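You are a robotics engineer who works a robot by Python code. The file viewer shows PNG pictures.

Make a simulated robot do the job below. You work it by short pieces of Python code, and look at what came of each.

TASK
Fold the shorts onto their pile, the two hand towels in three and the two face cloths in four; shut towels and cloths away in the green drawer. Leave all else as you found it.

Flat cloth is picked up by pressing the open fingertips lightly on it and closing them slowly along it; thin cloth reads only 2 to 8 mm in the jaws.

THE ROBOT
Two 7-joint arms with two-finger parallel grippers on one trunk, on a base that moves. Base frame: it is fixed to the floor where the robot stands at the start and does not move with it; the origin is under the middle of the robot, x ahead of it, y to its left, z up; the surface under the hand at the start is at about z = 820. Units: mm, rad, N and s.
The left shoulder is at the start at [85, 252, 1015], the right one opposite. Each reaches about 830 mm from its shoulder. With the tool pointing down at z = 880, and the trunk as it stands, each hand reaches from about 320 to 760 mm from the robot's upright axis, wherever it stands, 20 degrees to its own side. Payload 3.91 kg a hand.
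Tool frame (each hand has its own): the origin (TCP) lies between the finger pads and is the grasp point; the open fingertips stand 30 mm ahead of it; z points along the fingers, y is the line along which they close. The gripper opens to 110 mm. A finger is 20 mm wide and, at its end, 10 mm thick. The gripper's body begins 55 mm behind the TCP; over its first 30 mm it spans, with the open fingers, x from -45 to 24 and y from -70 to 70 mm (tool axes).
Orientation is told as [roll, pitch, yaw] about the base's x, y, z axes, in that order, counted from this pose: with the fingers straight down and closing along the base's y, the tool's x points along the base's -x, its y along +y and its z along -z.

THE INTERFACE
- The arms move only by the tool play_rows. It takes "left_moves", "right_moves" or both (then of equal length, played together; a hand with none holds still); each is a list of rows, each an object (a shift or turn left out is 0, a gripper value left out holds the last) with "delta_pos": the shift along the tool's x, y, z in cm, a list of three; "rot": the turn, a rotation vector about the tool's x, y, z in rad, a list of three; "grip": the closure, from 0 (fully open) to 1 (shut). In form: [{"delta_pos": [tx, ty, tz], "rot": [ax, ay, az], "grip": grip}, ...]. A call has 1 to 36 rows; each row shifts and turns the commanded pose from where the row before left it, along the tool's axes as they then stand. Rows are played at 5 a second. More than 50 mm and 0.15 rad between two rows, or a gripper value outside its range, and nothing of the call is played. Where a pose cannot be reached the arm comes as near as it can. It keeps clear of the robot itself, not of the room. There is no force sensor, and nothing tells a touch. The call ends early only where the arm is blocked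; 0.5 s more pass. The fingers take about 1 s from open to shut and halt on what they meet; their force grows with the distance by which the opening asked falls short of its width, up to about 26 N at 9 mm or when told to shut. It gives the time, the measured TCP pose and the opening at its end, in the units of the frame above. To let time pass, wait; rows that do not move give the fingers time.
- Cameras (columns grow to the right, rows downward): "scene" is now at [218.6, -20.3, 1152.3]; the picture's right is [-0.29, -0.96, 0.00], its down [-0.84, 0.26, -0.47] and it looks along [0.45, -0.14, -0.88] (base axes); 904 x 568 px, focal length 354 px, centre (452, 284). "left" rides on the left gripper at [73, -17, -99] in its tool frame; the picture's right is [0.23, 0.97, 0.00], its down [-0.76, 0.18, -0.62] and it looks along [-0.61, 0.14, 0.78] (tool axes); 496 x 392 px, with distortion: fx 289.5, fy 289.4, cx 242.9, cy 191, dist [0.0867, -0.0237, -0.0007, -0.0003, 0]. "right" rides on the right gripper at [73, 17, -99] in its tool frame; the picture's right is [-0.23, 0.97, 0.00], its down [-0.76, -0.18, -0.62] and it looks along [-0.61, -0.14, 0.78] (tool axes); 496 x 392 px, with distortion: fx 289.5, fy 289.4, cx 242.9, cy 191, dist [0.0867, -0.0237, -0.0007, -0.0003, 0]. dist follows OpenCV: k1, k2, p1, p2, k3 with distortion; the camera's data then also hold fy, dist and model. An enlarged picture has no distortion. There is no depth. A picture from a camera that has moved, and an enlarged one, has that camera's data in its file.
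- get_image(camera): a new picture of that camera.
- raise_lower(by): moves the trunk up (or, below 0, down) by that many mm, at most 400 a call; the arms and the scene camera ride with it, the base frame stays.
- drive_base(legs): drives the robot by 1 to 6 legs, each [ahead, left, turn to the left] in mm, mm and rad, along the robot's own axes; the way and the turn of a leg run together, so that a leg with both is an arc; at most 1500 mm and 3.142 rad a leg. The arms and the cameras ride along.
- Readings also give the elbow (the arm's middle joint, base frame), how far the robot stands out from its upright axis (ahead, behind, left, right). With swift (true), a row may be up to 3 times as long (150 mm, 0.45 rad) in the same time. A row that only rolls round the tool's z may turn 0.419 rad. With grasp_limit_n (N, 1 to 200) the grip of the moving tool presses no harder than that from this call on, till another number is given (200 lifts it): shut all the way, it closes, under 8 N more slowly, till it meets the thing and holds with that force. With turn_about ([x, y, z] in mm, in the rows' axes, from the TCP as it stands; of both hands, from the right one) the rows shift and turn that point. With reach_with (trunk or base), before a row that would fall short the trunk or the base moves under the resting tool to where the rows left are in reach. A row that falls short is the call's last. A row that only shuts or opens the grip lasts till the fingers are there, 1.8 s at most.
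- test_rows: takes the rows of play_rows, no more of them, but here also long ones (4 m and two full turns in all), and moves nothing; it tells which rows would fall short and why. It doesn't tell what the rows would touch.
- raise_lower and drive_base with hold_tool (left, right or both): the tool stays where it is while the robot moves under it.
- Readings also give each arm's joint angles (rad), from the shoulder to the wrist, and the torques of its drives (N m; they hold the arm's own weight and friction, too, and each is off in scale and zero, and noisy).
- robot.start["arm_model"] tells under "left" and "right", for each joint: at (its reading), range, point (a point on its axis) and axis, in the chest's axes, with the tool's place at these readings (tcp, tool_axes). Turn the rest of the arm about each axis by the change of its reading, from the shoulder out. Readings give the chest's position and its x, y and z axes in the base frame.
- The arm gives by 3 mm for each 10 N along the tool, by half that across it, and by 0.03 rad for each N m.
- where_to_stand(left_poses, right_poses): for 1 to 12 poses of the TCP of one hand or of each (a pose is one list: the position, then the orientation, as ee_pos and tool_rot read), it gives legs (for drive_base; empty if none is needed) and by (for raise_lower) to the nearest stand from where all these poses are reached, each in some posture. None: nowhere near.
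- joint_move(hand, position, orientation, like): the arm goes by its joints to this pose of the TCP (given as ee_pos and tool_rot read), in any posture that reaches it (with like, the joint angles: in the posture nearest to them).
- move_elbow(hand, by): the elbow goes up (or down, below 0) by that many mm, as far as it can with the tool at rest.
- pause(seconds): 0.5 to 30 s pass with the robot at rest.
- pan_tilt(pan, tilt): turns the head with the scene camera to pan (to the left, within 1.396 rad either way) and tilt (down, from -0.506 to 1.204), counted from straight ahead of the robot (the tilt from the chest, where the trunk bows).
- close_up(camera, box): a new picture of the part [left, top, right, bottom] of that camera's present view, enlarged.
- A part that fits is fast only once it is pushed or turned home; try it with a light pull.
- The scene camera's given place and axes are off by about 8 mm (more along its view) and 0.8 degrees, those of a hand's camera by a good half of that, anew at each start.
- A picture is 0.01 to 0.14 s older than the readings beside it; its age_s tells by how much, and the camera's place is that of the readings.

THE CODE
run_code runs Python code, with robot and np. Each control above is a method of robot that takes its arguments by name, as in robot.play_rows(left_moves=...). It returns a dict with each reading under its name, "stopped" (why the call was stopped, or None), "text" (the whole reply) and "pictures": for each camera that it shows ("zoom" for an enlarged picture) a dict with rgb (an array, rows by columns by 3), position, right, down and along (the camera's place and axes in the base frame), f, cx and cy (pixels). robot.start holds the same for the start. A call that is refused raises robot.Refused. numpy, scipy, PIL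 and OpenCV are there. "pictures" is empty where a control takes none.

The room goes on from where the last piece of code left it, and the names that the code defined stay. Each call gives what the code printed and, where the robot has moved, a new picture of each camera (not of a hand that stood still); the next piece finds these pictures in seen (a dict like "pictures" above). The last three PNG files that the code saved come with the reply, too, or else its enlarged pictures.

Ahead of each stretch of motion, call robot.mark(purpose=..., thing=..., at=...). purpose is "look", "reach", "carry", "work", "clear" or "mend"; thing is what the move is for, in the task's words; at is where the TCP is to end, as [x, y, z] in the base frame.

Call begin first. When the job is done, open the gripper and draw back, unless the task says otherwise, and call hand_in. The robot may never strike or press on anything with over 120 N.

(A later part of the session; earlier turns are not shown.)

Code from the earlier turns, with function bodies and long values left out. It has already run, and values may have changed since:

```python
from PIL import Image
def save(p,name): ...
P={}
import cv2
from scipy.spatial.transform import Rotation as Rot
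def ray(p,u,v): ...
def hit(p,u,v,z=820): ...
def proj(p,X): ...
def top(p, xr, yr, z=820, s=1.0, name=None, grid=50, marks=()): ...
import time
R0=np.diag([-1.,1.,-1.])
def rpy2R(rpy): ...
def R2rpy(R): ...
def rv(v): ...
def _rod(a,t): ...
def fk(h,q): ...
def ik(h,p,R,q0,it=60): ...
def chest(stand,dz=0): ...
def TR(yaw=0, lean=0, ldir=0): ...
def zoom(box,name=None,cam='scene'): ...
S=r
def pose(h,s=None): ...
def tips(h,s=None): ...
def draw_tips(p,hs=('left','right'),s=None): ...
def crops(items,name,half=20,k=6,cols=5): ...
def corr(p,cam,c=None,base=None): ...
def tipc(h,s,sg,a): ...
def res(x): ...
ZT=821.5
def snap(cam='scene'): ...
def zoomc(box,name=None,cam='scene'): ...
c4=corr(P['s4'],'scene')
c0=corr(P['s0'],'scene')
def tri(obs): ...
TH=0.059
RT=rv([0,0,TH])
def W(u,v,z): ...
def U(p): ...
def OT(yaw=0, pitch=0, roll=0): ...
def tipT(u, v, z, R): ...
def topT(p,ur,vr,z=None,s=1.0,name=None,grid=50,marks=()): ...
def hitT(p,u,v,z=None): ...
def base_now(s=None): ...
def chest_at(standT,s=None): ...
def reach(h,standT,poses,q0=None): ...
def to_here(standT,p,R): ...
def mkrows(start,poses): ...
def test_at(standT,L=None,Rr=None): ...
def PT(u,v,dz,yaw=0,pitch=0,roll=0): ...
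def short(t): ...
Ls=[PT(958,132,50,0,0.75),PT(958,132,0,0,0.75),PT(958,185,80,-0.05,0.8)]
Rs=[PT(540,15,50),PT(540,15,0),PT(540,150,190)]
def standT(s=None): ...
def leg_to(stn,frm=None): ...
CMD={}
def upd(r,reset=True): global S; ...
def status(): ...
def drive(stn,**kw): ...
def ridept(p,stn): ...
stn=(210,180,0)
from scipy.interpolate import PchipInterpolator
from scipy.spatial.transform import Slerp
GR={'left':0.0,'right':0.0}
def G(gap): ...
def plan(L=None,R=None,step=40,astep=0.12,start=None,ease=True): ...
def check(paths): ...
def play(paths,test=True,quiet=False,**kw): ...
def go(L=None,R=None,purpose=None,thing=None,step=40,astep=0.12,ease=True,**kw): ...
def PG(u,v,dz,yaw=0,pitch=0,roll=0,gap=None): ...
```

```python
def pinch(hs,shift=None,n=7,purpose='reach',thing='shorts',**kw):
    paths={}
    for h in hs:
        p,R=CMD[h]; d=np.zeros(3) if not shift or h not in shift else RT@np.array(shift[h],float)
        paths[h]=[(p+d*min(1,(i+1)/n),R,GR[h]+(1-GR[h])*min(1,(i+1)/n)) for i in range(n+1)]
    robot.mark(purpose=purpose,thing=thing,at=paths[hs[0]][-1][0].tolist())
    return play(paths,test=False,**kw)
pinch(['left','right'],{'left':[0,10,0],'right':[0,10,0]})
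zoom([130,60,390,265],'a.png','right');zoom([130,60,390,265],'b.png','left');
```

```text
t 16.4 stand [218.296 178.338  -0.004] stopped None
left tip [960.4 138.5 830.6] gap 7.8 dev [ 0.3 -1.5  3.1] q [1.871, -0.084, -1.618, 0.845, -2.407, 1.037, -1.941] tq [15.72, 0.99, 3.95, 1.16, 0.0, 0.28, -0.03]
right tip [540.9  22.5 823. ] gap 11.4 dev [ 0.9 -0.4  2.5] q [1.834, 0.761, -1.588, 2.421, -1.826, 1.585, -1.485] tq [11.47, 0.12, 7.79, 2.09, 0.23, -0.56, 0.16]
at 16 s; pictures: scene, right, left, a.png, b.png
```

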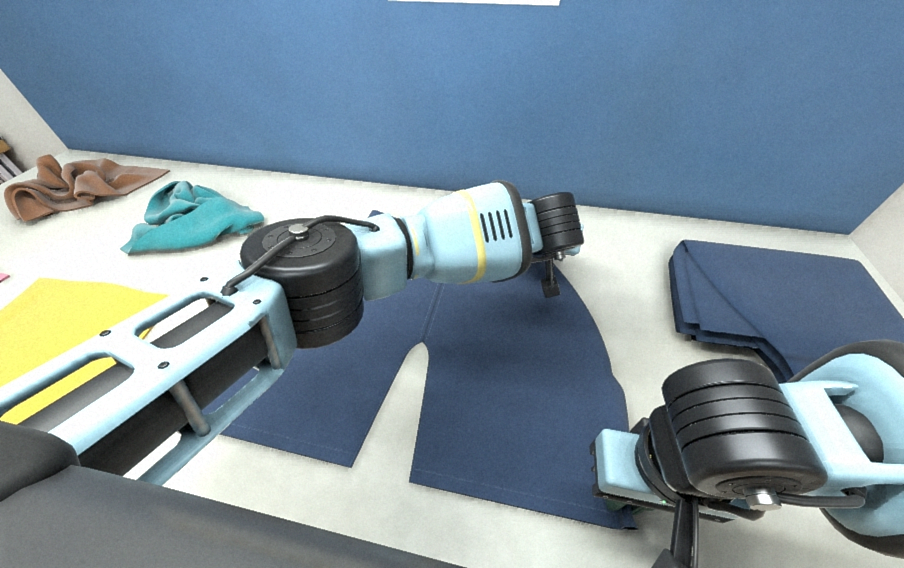

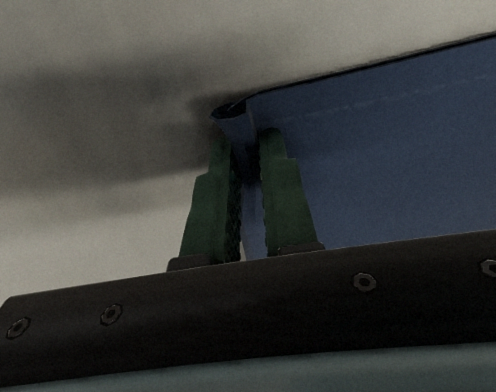

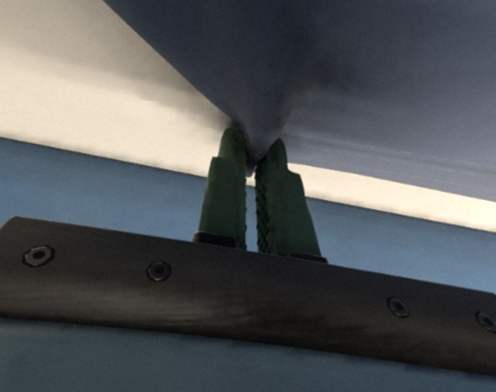

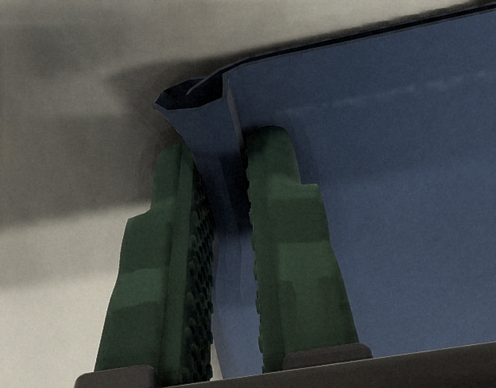

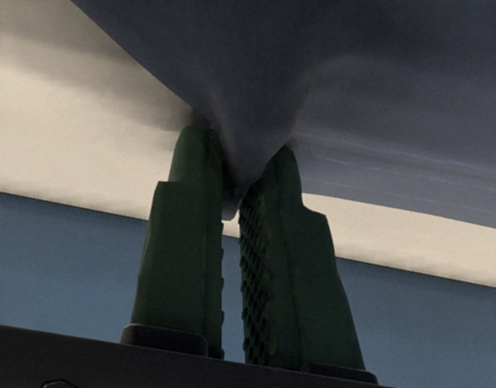

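```python
p=snap(); topT(p,(430,1130),(-150,720),name='t1.png')
print(hitT(p,422,342),hitT(p,441,286),hitT(p,351,467),hitT(p,410,483))
Le=[PT(958,420,85,-0.17,0.78),PT(958,450,8,-0.2,0.78,0),PT(945,485,45,-0.2,0.78,0)]
Re=[PT(540,460,180,-0.17),PT(540,565,8,-0.1,0,-0.2),PT(545,605,45,-0.1,0,-0.2)]
for stn in[(222,550,-0.17),(215,560,-0.17),(215,540,-0.12),(220,590,-0.22)]:
    print(stn,short(test_at(stn,Le,Re)))
pp=plan(L=[PG(960,150,35,0,0.76),PG(960,180,80,0,0.78)],R=[PG(541,45,75),PG(546,135,180)],step=30); print(check(pp))
```

```text
[698.729 297.41  823.5  ] [816.828 295.014 823.5  ] [511.319 334.663 823.5  ] [509.222 260.533 823.5  ]
(222, 550, -0.17) every row is in reach
(215, 560, -0.17) every row is in reach
(215, 540, -0.12) every row is in reach
(220, 590, -0.22) every row is in reach
every row is in reach
at 16 s; pictures: scene, t1.png
```

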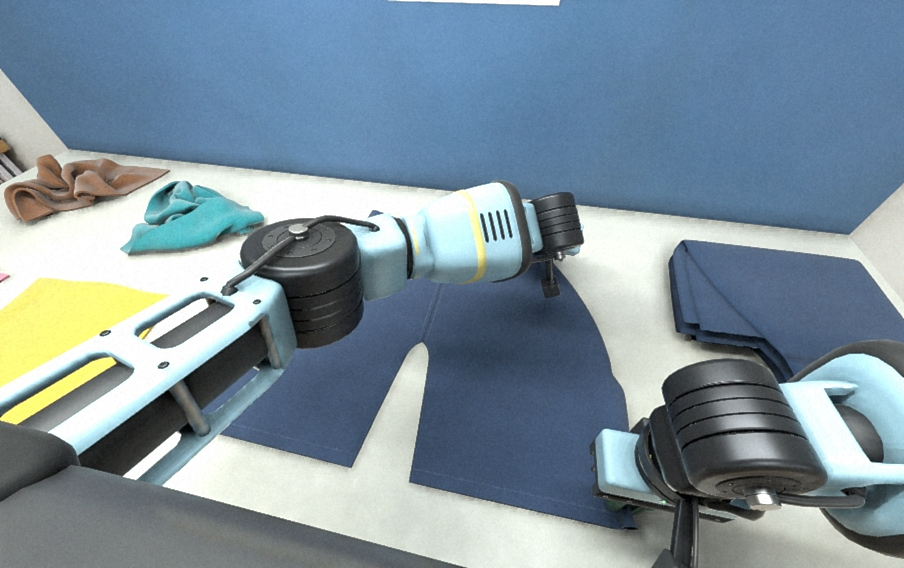

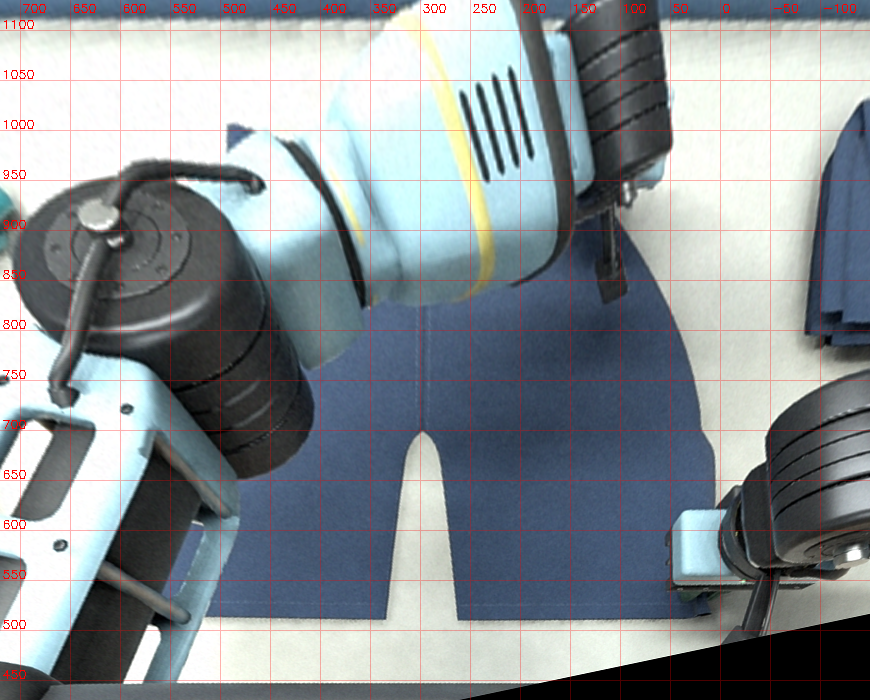

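```python
go(L=[PG(960,148,35,0,0.76),PG(960,177,85,0,0.78)],R=[PG(541,45,80),PG(546,140,195)],purpose='work',thing='shorts',step=30)
```

```text
t 18.8 stand [218.302 178.438  -0.004] stopped None
left tip [961.2 177.3 913.6] gap 7.8 dev [1.3 0.5 0.1] q [1.988, 0.084, -1.553, 1.1, -2.356, 1.168, -1.96] tq [20.59, -0.47, 7.4, 1.06, -0.85, -0.43, -0.01]
right tip [ 546.4  140.6 1016.5] gap 9.9 dev [0.4 0.5 0. ] q [2.279, 0.333, -1.34, 2.136, -1.244, 1.71, -1.297] tq [14.91, 0.82, 11.43, -2.25, 0.09, -0.32, 0.23]
at 19 s; pictures: scene, right, left
```

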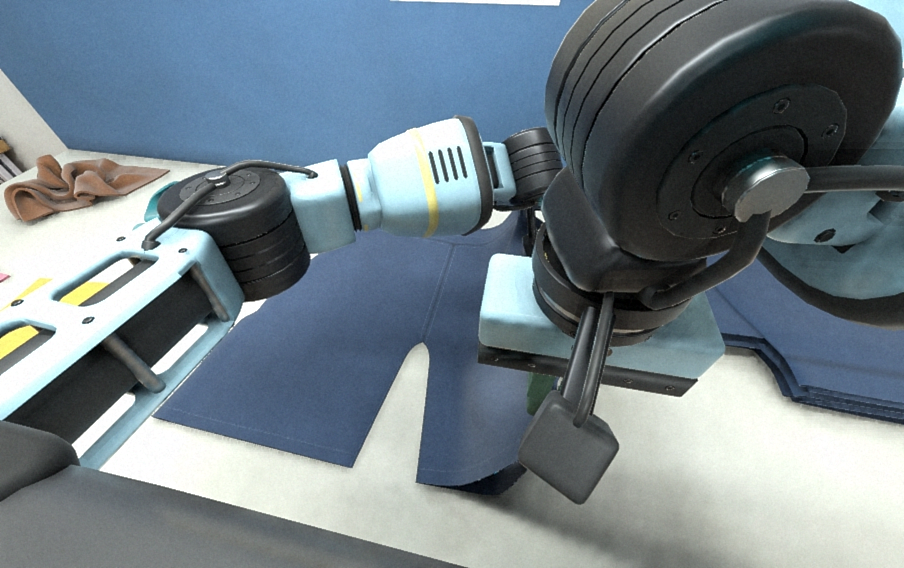

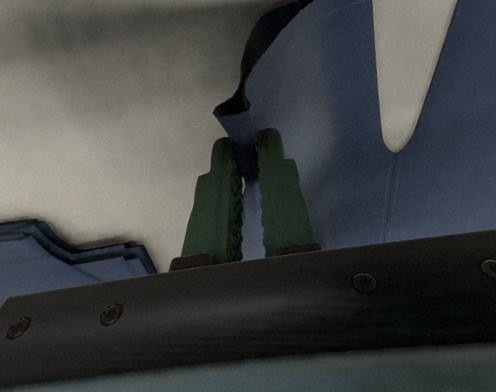

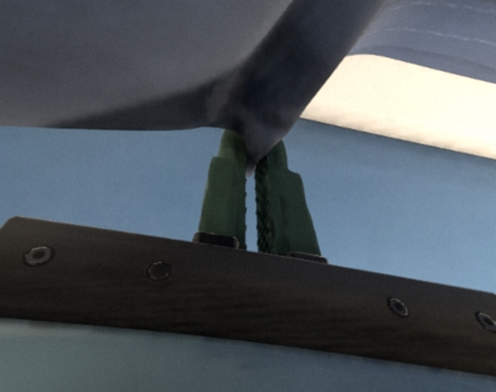

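```python
stn=(220,540,-0.19)
t=test_at(stn,Le,Re); print(short(t))
print(U(ridept(pose('left')[0],stn)),U(ridept(pose('right')[0],stn)))
assert 'every row' in t
robot.mark(purpose="work", thing="shorts", at=ridept(pose('left')[0],stn).tolist())
drive(stn)
topT(snap(),(430,1130),(100,900),name='t1.png');
```

```text
every row is in reach
[929.268 405.547 935.   ] [ 535.464  442.057 1046.5  ]
t 23.4 stand [221.641 533.459  -0.189] stopped None
left tip [949.9 394.2 912.4] gap 7.8 dev [0. 0. 0.] q [1.988, 0.086, -1.555, 1.1, -2.356, 1.168, -1.958] tq [20.61, -0.5, 7.25, 0.53, -0.77, -0.32, 0.0]
right tip [ 535.4  434.9 1015.7] gap 9.9 dev [0. 0. 0.] q [2.281, 0.328, -1.344, 2.135, -1.244, 1.714, -1.293] tq [15.82, 0.82, 11.67, -2.11, 0.19, -0.26, 0.22]
at 24 s; pictures: scene, right, left, t1.png
```

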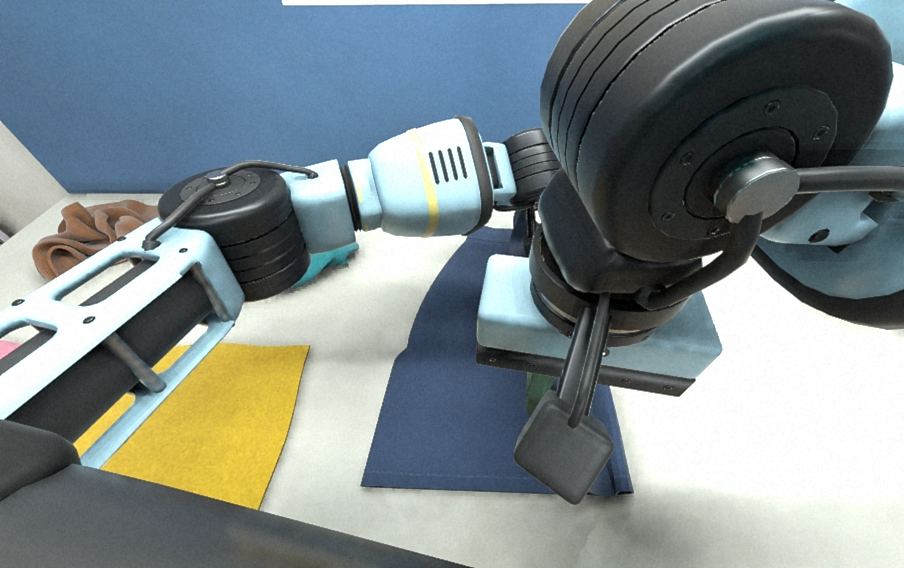

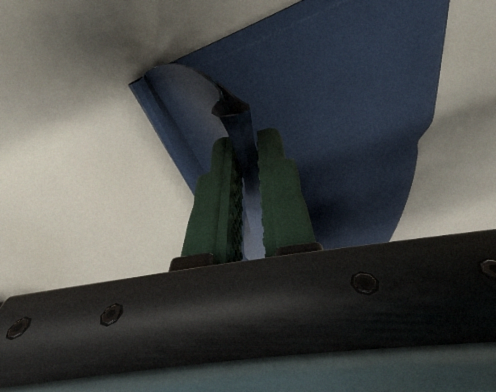

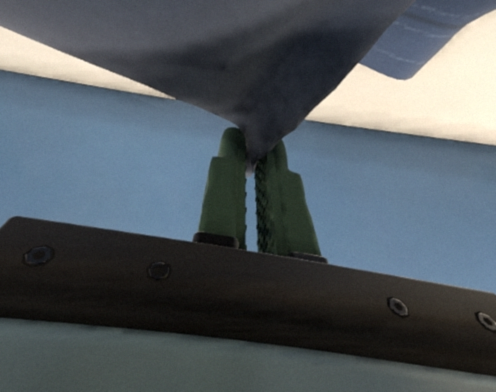

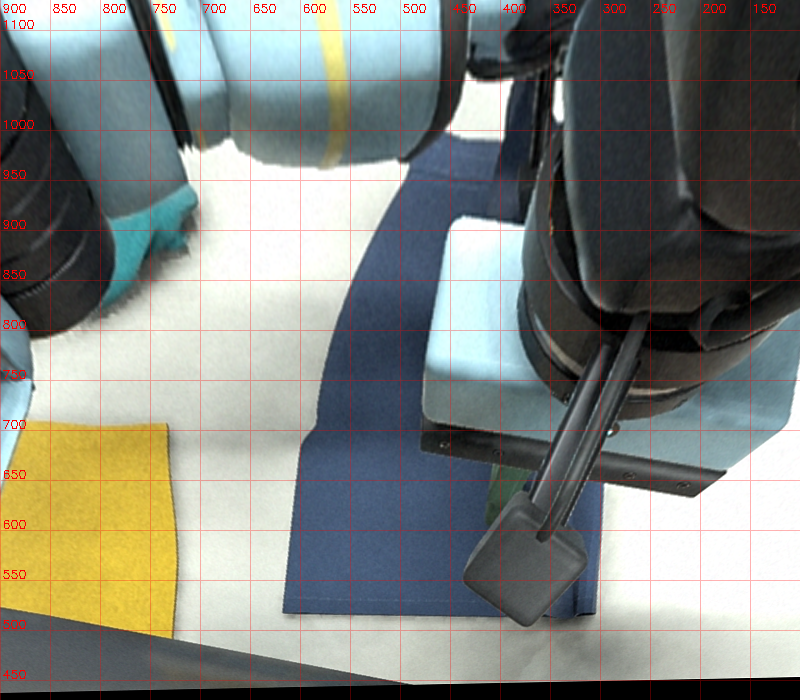

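```python
go(L=[PG(958,428,55,-0.19,0.78),PG(962,447,10,-0.19,0.78)],R=[PG(541,520,115,-0.12,0,-0.08),PG(545,570,11,-0.06,0,-0.25)],purpose='work',thing='shorts',step=[30,22])
topT(snap(),(430,1130),(100,900),name='t1.png');
```

```text
t 26.5 stand [221.659 533.758  -0.189] stopped None
left tip [961.3 447.8 838.6] gap 7.8 dev [-0.7  0.8  0.1] q [1.878, 0.209, -1.614, 1.162, -2.447, 1.047, -1.911] tq [19.84, -0.2, 7.37, 1.42, -0.56, -0.32, -0.09]
right tip [544.1 570.8 832.8] gap 9.9 dev [-0.8  0.9  0.2] q [2.066, -0.26, -1.763, 1.665, -1.539, 1.628, -1.347] tq [14.51, -0.13, 11.95, 0.81, 0.17, -0.04, 0.13]
at 27 s; pictures: scene, right, left, t1.png
```

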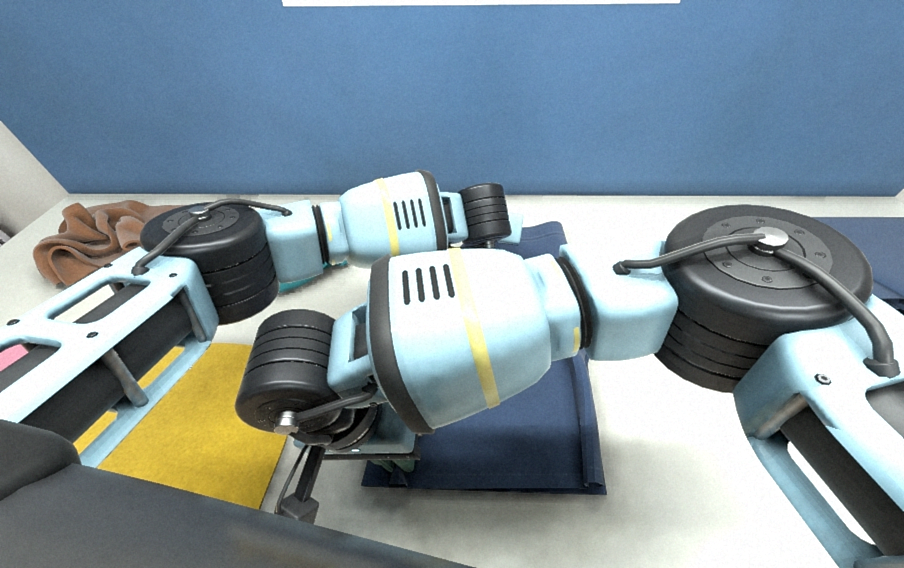

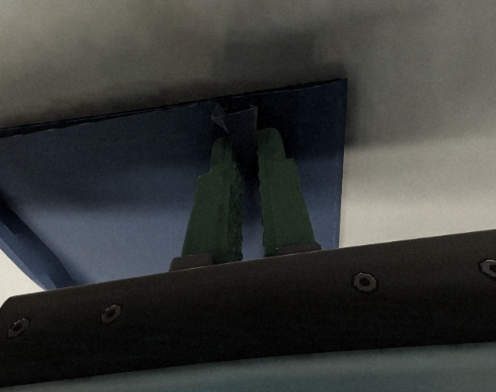

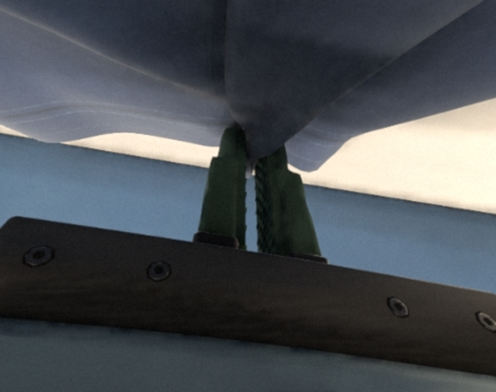

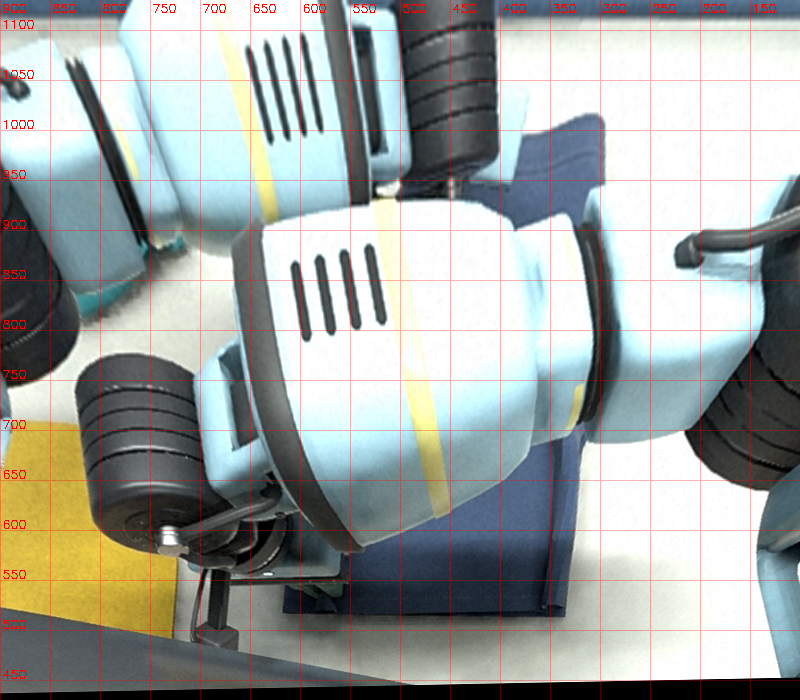

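```python
zoom([480,360,680,510],'a.png');zoom([0,60,380,300],'b.png','right');
```

```text
at 27 s; pictures: a.png, b.png
```

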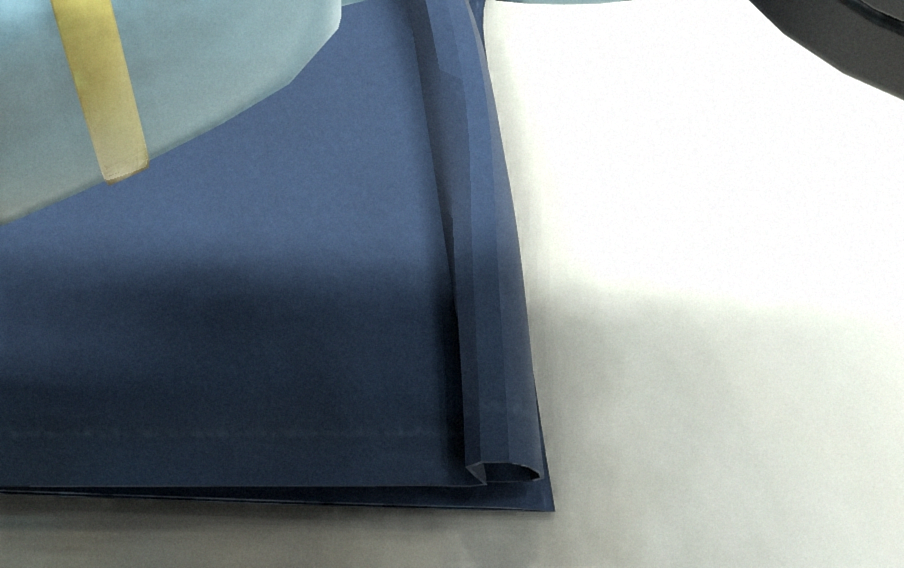

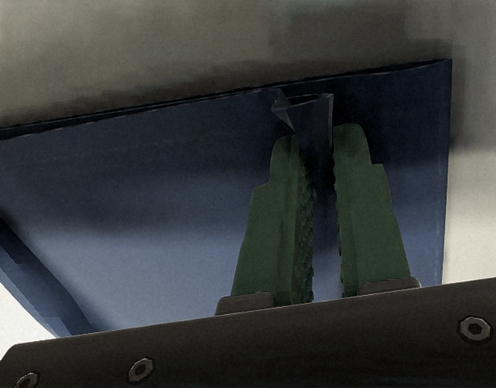

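```python
go(L=[PG(962,464,12,-0.19,0.78,0,38),PG(955,490,35,-0.19,0.78,0,50),PG(930,520,80,-0.19,0.78,0,55),PG(900,560,120,-0.19,0.78,0,55)],
   R=[PG(545,586,13,-0.06,0,-0.25,38),PG(548,603,40,-0.06,0,-0.2,50),PG(580,520,110,-0.06,0.15,0,55),PG(740,230,150,0,0.6,0,55)],purpose='clear',thing='shorts',step=[8,16,35,45])
topT(snap(),(430,1130),(100,900),name='t1.png');
```

```text
NOT PLAYED: right hand would fall short: row 5 (row 5: the arm would meet the robot's body; short by 15.0 mm and 0.017 rad; another posture of the arm reaches the last pose; with reach_with the robot looks for a place from which the rows are in reach)
Traceback (most recent call last):
  File "code25", line 1, in <module>
    go(L=[PG(962,464,12,-0.19,0.78,0,38),PG(955,490,35,-0.19,0.78,0,50),PG(930,520,80,-0.19,0.78,0,55),PG(900,560,120,-0.19,0.78,0,55)],
    ~~^^^^^^^^^^^^^^^^^^^^^^^^^^^^^^^^^^^^^^^^^^^^^^^^^^^^^^^^^^^^^^^^^^^^^^^^^^^^^^^^^^^^^^^^^^^^^^^^^^^^^^^^^^^^^^^^^^^^^^^^^^^^^^^^^^
  File "code17", line 54, in go
    return play(paths,**kw)
  File "code17", line 40, in play
    if 'every row is in reach' not in t: print('NOT PLAYED:',t); raise RuntimeError('reach')
                                                                 ^^^^^^^^^^^^^^^^^^^^^^^^^^^
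RuntimeError: reach
at 27 s; pictures: scene
```

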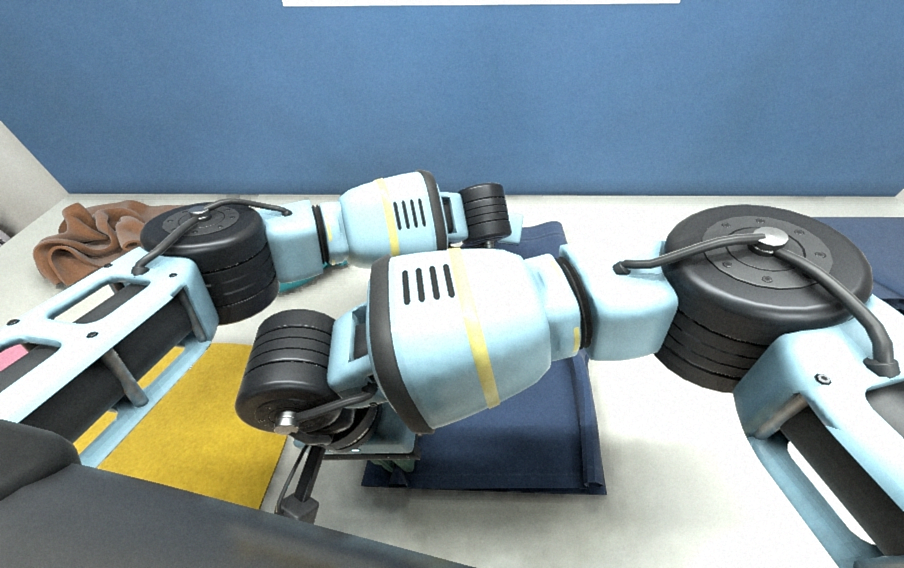

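```python
go(L=[PG(962,464,12,-0.19,0.78,0,38),PG(955,490,35,-0.19,0.78,0,50),PG(930,530,80,-0.19,0.78,0,55),PG(890,610,120,-0.19,0.7,0,55)],
   R=[PG(546,584,13,-0.06,0,-0.18,40),PG(552,596,40,-0.06,0,-0.05,55),PG(585,510,100,-0.06,0.1,0,55),PG(690,210,120,0,0.4,0,55)],purpose='clear',thing='shorts',step=[8,16,35,45])
topT(snap(),(430,1130),(100,900),name='t1.png');
```

```text
t 30.7 stand [221.659 533.758  -0.189] stopped None
left tip [889.5 611.2 948.1] gap 54.9 dev [-0.4  1.3  0.1] q [2.044, 0.768, -1.536, 1.84, -2.215, 1.272, -1.976] tq [17.74, -0.65, 9.68, 0.83, -0.75, -0.4, -0.13]
right tip [689.1 210.6 945.1] gap 54.6 dev [-0.8  0.5 -0.2] q [2.176, 0.96, -1.595, 2.094, -1.81, 1.361, -2.169] tq [16.14, -1.2, 12.41, 0.05, -0.31, -0.37, 0.23]
at 31 s; pictures: scene, right, left, t1.png
```

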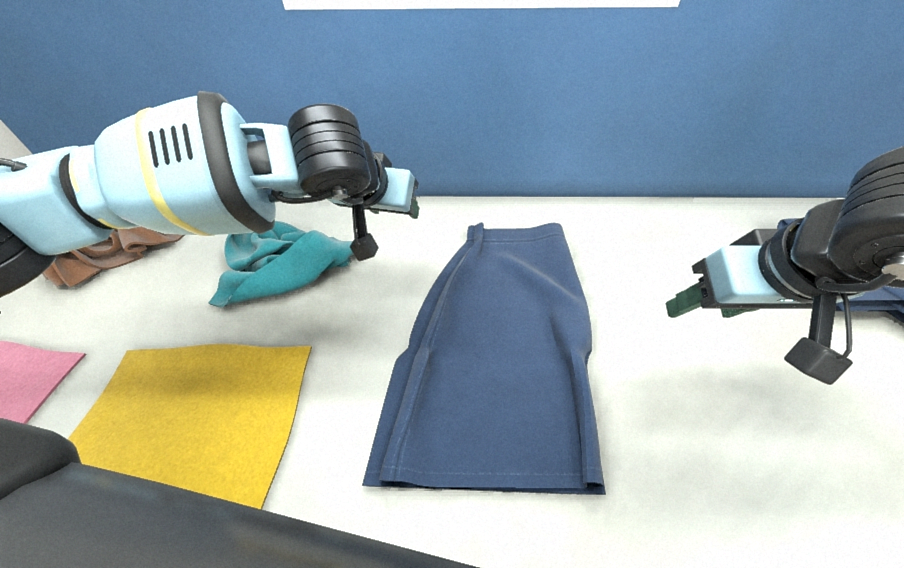

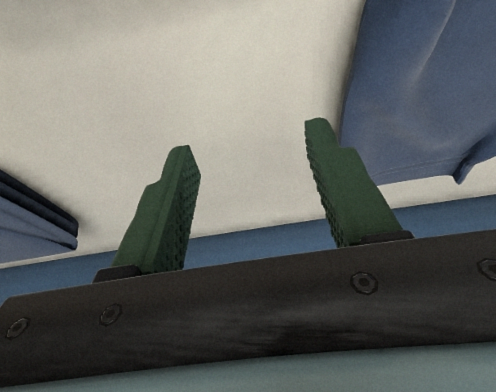

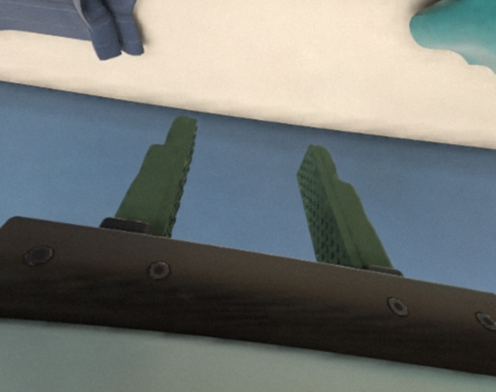

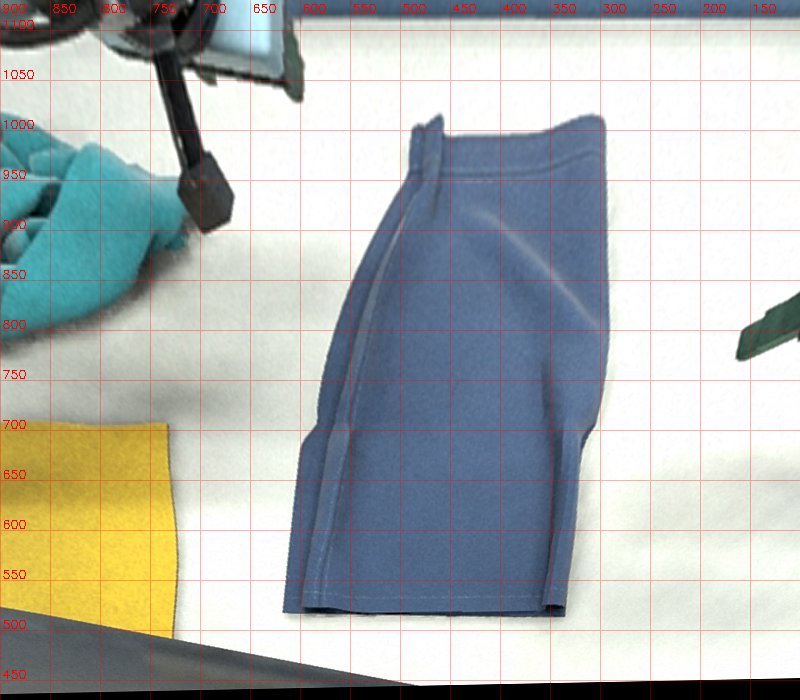

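```python
zoom([440,205,600,305],'a.png');zoom([340,350,620,526],'b.png');zoom([30,0,200,134],'c.png','left');
```

```text
at 31 s; pictures: a.png, b.png, c.png
```

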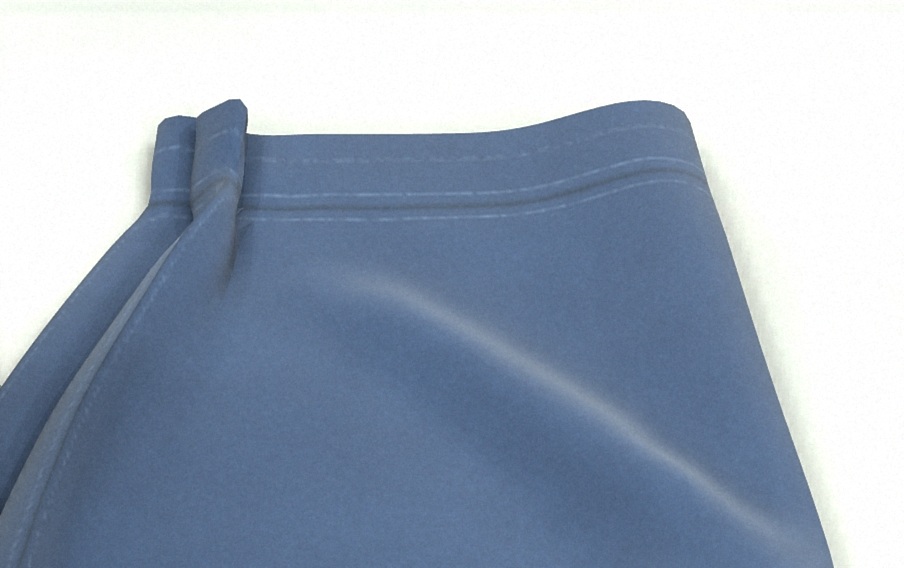

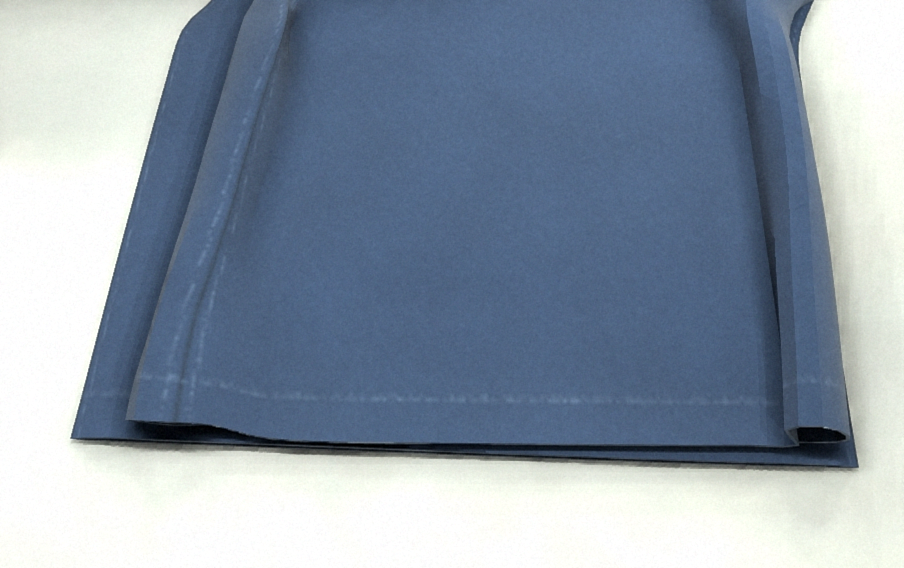

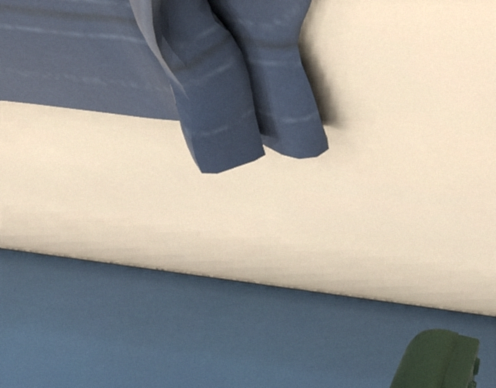

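```python
def OW(h,phi,lean=0.5):
    s=1 if h=='left' else -1
    return OT(s*np.pi/2,-lean,-s*phi)
def PW(h,u,v,dz,phi,lean=0.5,gap=None):
    R=OW(h,phi,lean); return (tipT(u,v,ZT+dz,R),R,None if gap is None else G(gap))
def mid(h,u,v,dz,gap=None):
    s=1 if h=='left' else -1
    return PG(u,v,dz,s*0.8,0,0,gap)
vl,vr=445,325
for stn in[(305,385,0),(290,385,0)]:
    L=[mid('left',900,520,120),PW('left',965,vl,40,-0.1),PW('left',967,vl,4,-0.2),PW('left',945,vl,4,-0.12),PW('left',900,vl,150,0.3),PW('left',765,vl,490,0.9),PW('left',975,vl,290,0.7),PW('left',752,vl,60,1.0)]
    Rr=[mid('right',850,240,120),PW('right',965,vr,40,-0.1),PW('right',967,vr,4,-0.2),PW('right',945,vr,4,-0.12),PW('right',900,vr,150,0.3),PW('right',765,vr,490,0.9),PW('right',975,vr,290,0.7),PW('right',752,vr,60,1.0)]
    print(test_at(stn,L,Rr))
    for a in reach('left',stn,[e[:2] for e in L]): print(a)
def wts(L=(),Rr=()):
    kw={}
    if L: kw['left_poses']=[list(map(float,e[0]))+list(map(float,R2rpy(e[1]))) for e in L]
    if Rr: kw['right_poses']=[list(map(float,e[0]))+list(map(float,R2rpy(e[1]))) for e in Rr]
    r=robot.where_to_stand(**kw); 
    if r['legs'] is None: return None
    a=standT().copy()
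    for l in r['legs']:
        a[:2]+=rv([0,0,a[2]])[:2,:2]@np.array(l[:2]); a[2]+=l[2]
    return a,r['by']
for dv in(0,-150,-300,-450,-600,-688):
    print(dv,wts([PW('left',967,vl+dv,4,-0.1)],[PW('right',967,vr+dv,4,-0.1)]))
```

```text
left hand would fall short: row 6, 8 (row 6: the arm would meet the robot's body; short by 52.0 mm and 0.087 rad; another posture of the arm reaches the last pose; with reach_with the robot looks for a place from which the rows are in reach)
right hand would fall short: row 3, 6, 7, 8 (row 3: the arm is stretched; short by 6.0 mm and 0.017 rad; another posture of the arm reaches the last pose; with reach_with the robot looks for a place from which the rows are in reach)
(np.float64(0.3), [2.04, 0.41, -1.38, 1.32, -1.64, 1.74, -1.44], [688.0, 739.0, 1113.0])
(np.float64(0.1), [1.86, 0.19, -1.21, 0.71, -1.46, 1.46, -1.08], [699.0, 667.0, 1057.0])
(np.float64(4.7), [1.89, -0.04, -1.22, 0.19, -1.43, 1.53, -1.34], [699.0, 591.0, 1066.0])
(np.float64(0.0), [1.78, 0.24, -1.23, 0.83, -1.46, 1.42, -1.04], [691.0, 685.0, 1032.0])
(np.float64(0.0), [1.91, 0.57, -1.21, 1.64, -1.67, 1.28, -0.62], [665.0, 789.0, 1079.0])
(np.float64(0.0), [2.5, 0.59, -0.95, 1.95, -1.65, 1.55, -0.35], [629.0, 799.0, 1251.0])
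(np.float64(0.0), [2.09, 0.5, -1.15, 1.51, -1.82, 1.2, -0.76], [676.0, 770.0, 1134.0])
(np.float64(27.2), [0.42, 0.01, -0.28, 2.47, -2.84, 1.37, -1.48], [373.0, 630.0, 782.0])
left hand would fall short: row 3, 6, 8 (row 3: the arm is stretched; short by 25.0 mm and 0.07 rad; another posture of the arm reaches the last pose; with reach_with the robot looks for a place from which the rows are in reach)
right hand would fall short: row 3, 6, 8 (row 3: the arm is stretched; short by 28.0 mm and 0.07 rad; another posture of the arm reaches the last pose; with reach_with the robot looks for a place from which the rows are in reach)
(np.float64(0.3), [2.05, 0.38, -1.39, 1.23, -1.65, 1.73, -1.49], [677.0, 728.0, 1115.0])
(np.float64(0.1), [1.9, 0.08, -1.21, 0.48, -1.45, 1.48, -1.2], [687.0, 633.0, 1069.0])
(np.float64(26.8), [1.85, 0.09, -1.24, 0.48, -1.41, 1.5, -1.19], [684.0, 635.0, 1051.0])
(np.float64(0.2), [1.82, 0.17, -1.25, 0.67, -1.44, 1.42, -1.12], [681.0, 662.0, 1042.0])
(np.float64(0.1), [1.93, 0.55, -1.24, 1.57, -1.64, 1.26, -0.66], [654.0, 783.0, 1085.0])
(np.float64(0.0), [2.51, 0.6, -0.99, 1.91, -1.65, 1.51, -0.39], [612.0, 800.0, 1253.0])
(np.float64(0.0), [2.11, 0.48, -1.18, 1.43, -1.79, 1.17, -0.8], [663.0, 763.0, 1141.0])
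(np.float64(17.3), [0.55, 0.22, -0.41, 2.43, -2.84, 1.29, -1.23], [402.0, 697.0, 791.0])
0 None
-150 None
-300 None
-450 None
-600 (array([ 761.033, -638.451,    0.335]), 100.0)
-688 (array([ 761.033, -638.451,    0.073]), 100.0)
at 31 s; pictures: scene
```

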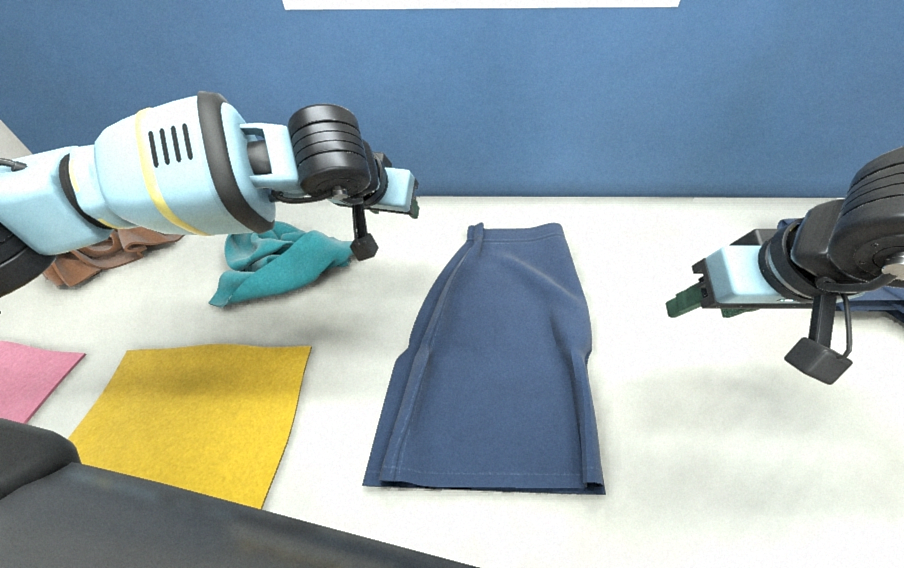

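```python
def OW(h,phi,lean=0.5,sk=0):
    s=1 if h=='left' else -1
    return OT(s*(np.pi/2+sk),-lean,-s*phi)
def PW(h,u,v,dz,phi,lean=0.5,sk=0,gap=None):
    R=OW(h,phi,lean,sk); return (tipT(u,v,ZT+dz,R),R,None if gap is None else G(gap))
vl,vr=445,328
def seqA(h,v):
    s=1 if h=='left' else -1
    return [mid(h,860,v+s*100,120),PW(h,960,v,50,-0.1,0.7,0.45),PW(h,967,v,4,-0.16,0.7,0.45),PW(h,948,v,4,-0.12,0.7,0.45),PW(h,900,v,150,0.2,0.6,0.2),PW(h,790,v,490,0.6,0.6)]
def seqB(h,v):
    return [PW(h,770,v,490,0.6,0.6),PW(h,975,v,290,0.6,0.6),PW(h,860,v,200,0.6,0.55),PW(h,752,v,60,0.7,0.5)]
for stn in[(275,385,0),(260,385,0)]:
    print(stn,short(test_at(stn,seqA('left',vl),seqA('right',vr))))
for stn in[(260,385,0),(240,385,0),(220,385,0)]:
    print(stn,short(test_at(stn,seqA('left',vl)[:1]+seqB('left',vl),seqA('right',vr)[:1]+seqB('right',vr))))
for a in reach('left',(240,385,0),[e[:2] for e in seqA('left',vl)[:1]+seqB('left',vl)]): print(a)
for dv in(0,-300,-450,-600,-688):
    print(dv,wts([PT(950,640+dv,4,0,0.3)],[PT(950,130+dv,4,0,0.3)]))
```

```text
(275, 385, 0) every row is in reach
(260, 385, 0) every row is in reach
(260, 385, 0) every row is in reach
(240, 385, 0) every row is in reach
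(220, 385, 0) every row is in reach
(np.float64(0.2), [2.06, 0.41, -1.4, 1.2, -1.64, 1.72, -1.56], [624.0, 739.0, 1118.0])
(np.float64(0.2), [2.46, 0.49, -0.97, 1.51, -1.46, 1.55, -0.58], [583.0, 769.0, 1246.0])
(np.float64(0.0), [2.11, 0.33, -1.09, 1.01, -1.63, 1.2, -1.11], [629.0, 714.0, 1143.0])
(np.float64(0.3), [1.93, 0.62, -1.19, 1.74, -1.84, 1.12, -0.64], [592.0, 805.0, 1087.0])
(np.float64(0.3), [1.63, 0.78, -1.36, 2.21, -2.45, 1.04, -0.24], [543.0, 847.0, 1013.0])
0 (array([326.716, 284.584,   0.073]), 0.0)
-300 (array([312.625, 210.919,   0.073]), 0.0)
-450 (array([270.353, -10.074,   0.073]), -100.0)
-600 (array([ 761.033, -638.451,    0.335]), 100.0)
-688 (array([ 673.278, -698.025,    0.073]), 0.0)
at 31 s; pictures: scene
```

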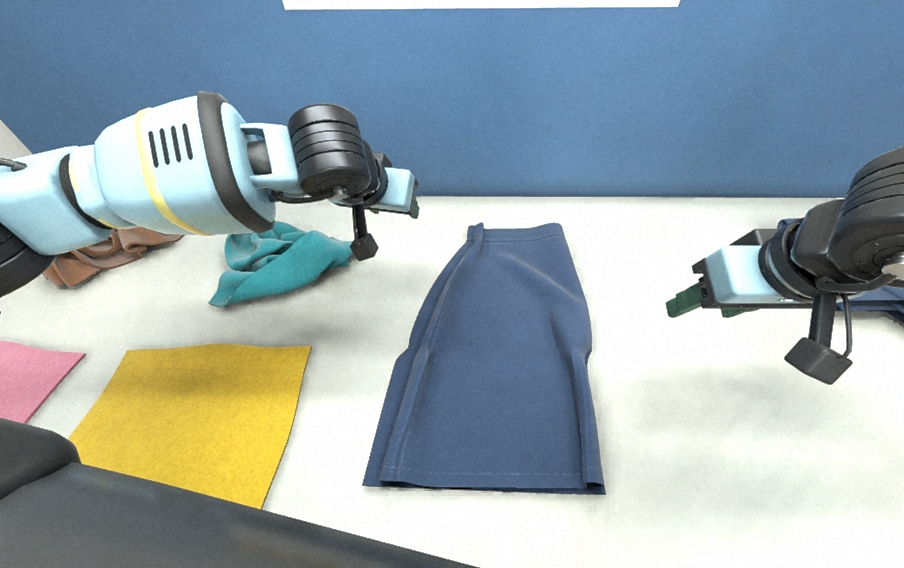

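```python
for u_,v_ in[(604,540),(619,543),(604,525),(630,507)]: print(hitT(c4,u_,v_,0),hitT(c4,u_,v_,40))
print(U(tri([(c4,617,543),(c0,545,374)])))
for u_,v_ in[(75,445),(88,432),(40,410)]: print(hitT(c4,u_,v_,0),hitT(c4,u_,v_,40))
print(wts(seqB('left',vl-688),seqB('right',vr-688)))
print(wts(seqB('left',vl-688)[1:2],seqB('right',vr-688)[1:2]))
for stn in[(250,-10,-0.4),(250,-10,-0.2),(230,-30,-0.3),(130,-300,0),(100,-300,0)]:
    pre=lambda h,v:[ (lambda e:e)(PG(stn[0]+560,stn[1]-150+(200 if h=='left' else -200),300,(0.8 if h=='left' else -0.8)+stn[2]))]
    print(stn,short(test_at(stn,pre('left',0)+seqB('left',vl-688),pre('right',0)+seqB('right',vr-688))))
im=cv2.resize(P['s4']['rgb'][430:568,560:800],None,fx=4,fy=4,interpolation=cv2.INTER_CUBIC); Image.fromarray(im).save('a.png')
```

```text
[ 408.617 -407.176    0.   ] [ 402.081 -394.518   40.   ]
[ 407.865 -449.507    0.   ] [ 401.351 -435.53    40.   ]
[ 446.679 -412.022    0.   ] [ 438.957 -399.213   40.   ]
[ 506.939 -497.517    0.   ] [ 497.339 -482.045   40.   ]
[ 180.486   29.074 1366.568]
[ 408.503 1382.651    0.   ] [ 401.97 1339.55   40.  ]
[ 454.832 1374.788    0.   ] [ 446.856 1331.932   40.   ]
[ 499.125 1622.954    0.   ] [ 489.768 1572.367   40.   ]
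None
(array([ 673.278, -698.025,    0.335]), 100.0)
(250, -10, -0.4) right hand would fall short: row 1, 3, 4 (row 1: the arm is stretched; short by 6.0 mm and 0.017 rad; another posture of the arm r
(250, -10, -0.2) right hand would fall short: row 3 (row 3: the arm is stretched; short by 41.0 mm and 0.0 rad; another posture of the arm reaches 
(230, -30, -0.3) right hand would fall short: row 3, 4 (row 3: the arm is stretched; short by 127.0 mm and 0.0 rad; another posture of the arm reac
(130, -300, 0) left hand would fall short: row 3, 4 (row 3: the arm is stretched; short by 111.0 mm and 0.0 rad; another posture of the arm reach | right hand would fall short: row 3, 4 (row 3: the arm is stretched; short by 114.0 mm and 0.0 rad; another posture of the arm reac
(100, -300, 0) left hand would fall short: row 3, 4 (row 3: the arm is stretched; short by 185.0 mm and 0.0 rad; another posture of the arm reach | right hand would fall short: row 3, 4 (row 3: the arm is stretched; short by 188.0 mm and 0.0 rad; another posture of the arm reac
at 31 s; pictures: scene, a.png
```

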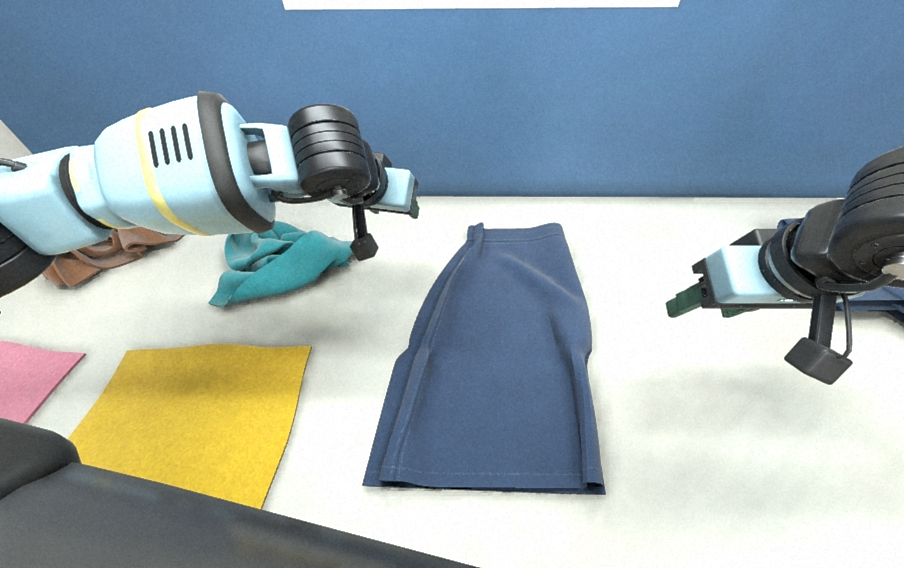

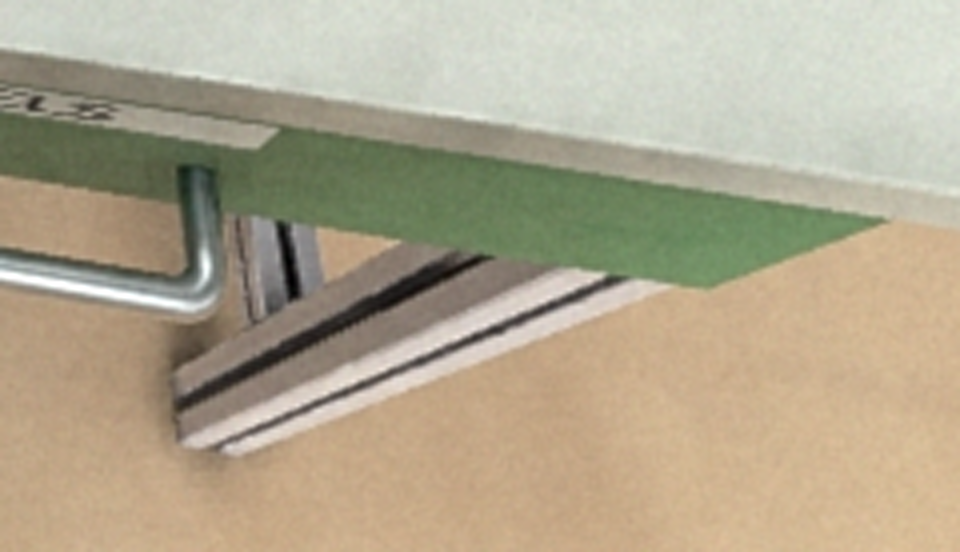

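```python
def pin_poses(stn,e=0):
    Rz=rv([0,0,stn[2]+TH]); o=W(stn[0],stn[1],0); L=[];Rr=[]
    for h,s,lst in(('left',1,L),('right',-1,Rr)):
        for ang in(0,1.45*s,2.2*s):
            d=np.array([np.cos(ang),np.sin(ang),0]); p=np.array([68,252*s,1111])+d*(760+e)
            R=rv([0,0,ang])@rv([0,-np.pi/2,0])@R0
            lst.append((o+Rz@p,Rz@R))
    return L,Rr
a=standT(); print(a)
def gridpt(i,j,k=0): 
    d=rv([0,0,a[2]])[:2,:2]@np.array([75*i,75*j]); return (a[0]+d[0],a[1]+d[1],a[2]+0.2618*k)
for e in(-30,0,20,40):
    g=gridpt(-2,-2); print(e,np.round(g,2),wts(*pin_poses(g,e)))
```

```text
[221.659 533.758  -0.189]
code31:13: UserWarning: Gimbal lock detected. Setting third angle to zero since it is not possible to uniquely determine all angles.
  g=gridpt(-2,-2); print(e,np.round(g,2),wts(*pin_poses(g,e)))
-30 [ 46.15 414.61  -0.19] (array([ 46.149, 414.611,  -0.189]), 0.0)
0 [ 46.15 414.61  -0.19] (array([ 46.149, 414.611,  -0.189]), 0.0)
20 [ 46.15 414.61  -0.19] (array([ 46.149, 414.611,  -0.189]), 0.0)
40 [ 46.15 414.61  -0.19] None
at 31 s; pictures: scene
```

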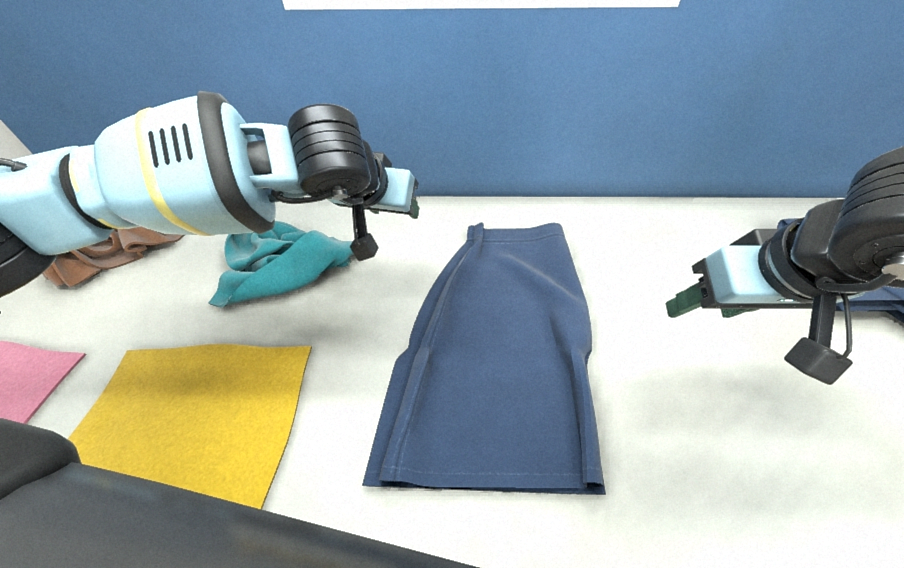

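```python
import warnings; warnings.filterwarnings('ignore')
t0=time.time()
for k in(1,0,-1):
  for j in(-7,-8,-9,-10,-11):
    row=[]
    for i in(1,2,3):
        g=gridpt(i,j,k); w=wts(*pin_poses(g,10))
        ok=w is not None and np.linalg.norm(w[0][:2]-g[:2])<5 and abs(w[0][2]-g[2])<0.02
        row.append(f"({g[0]:.0f},{g[1]:.0f},{g[2]:.2f}) {'OK by%d'%w[1] if ok else ('no' if w is None else str(np.round(w[0],2))+str(w[1]))}")
    print('  '.join(row))
    if time.time()-t0>100: break
print(time.time()-t0)
```

```text
(197,4,0.07) OK by0  (270,-10,0.07) OK by0  (344,-24,0.07) no
(183,-70,0.07) OK by0  (256,-84,0.07) OK by0  (330,-98,0.07) no
(169,-143,0.07) OK by0  (242,-157,0.07) OK by0  (316,-171,0.07) no
(154,-217,0.07) OK by0  (228,-231,0.07) no  (302,-245,0.07) no
(140,-291,0.07) no  (214,-305,0.07) no  (288,-319,0.07) no
(197,4,-0.19) OK by0  (270,-10,-0.19) OK by0  (344,-24,-0.19) no
(183,-70,-0.19) OK by0  (256,-84,-0.19) OK by0  (330,-98,-0.19) no
(169,-143,-0.19) OK by0  (242,-157,-0.19) OK by0  (316,-171,-0.19) no
(154,-217,-0.19) OK by0  (228,-231,-0.19) no  (302,-245,-0.19) no
(140,-291,-0.19) no  (214,-305,-0.19) no  (288,-319,-0.19) no
(197,4,-0.45) OK by0  (270,-10,-0.45) no  (344,-24,-0.45) no
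(183,-70,-0.45) OK by0  (256,-84,-0.45) OK by0  (330,-98,-0.45) no
(169,-143,-0.45) OK by0  (242,-157,-0.45) OK by0  (316,-171,-0.45) no
(154,-217,-0.45) OK by0  (228,-231,-0.45) no  (302,-245,-0.45) no
(140,-291,-0.45) no  (214,-305,-0.45) no  (288,-319,-0.45) no
9.413034200668335
at 31 s; pictures: scene
```

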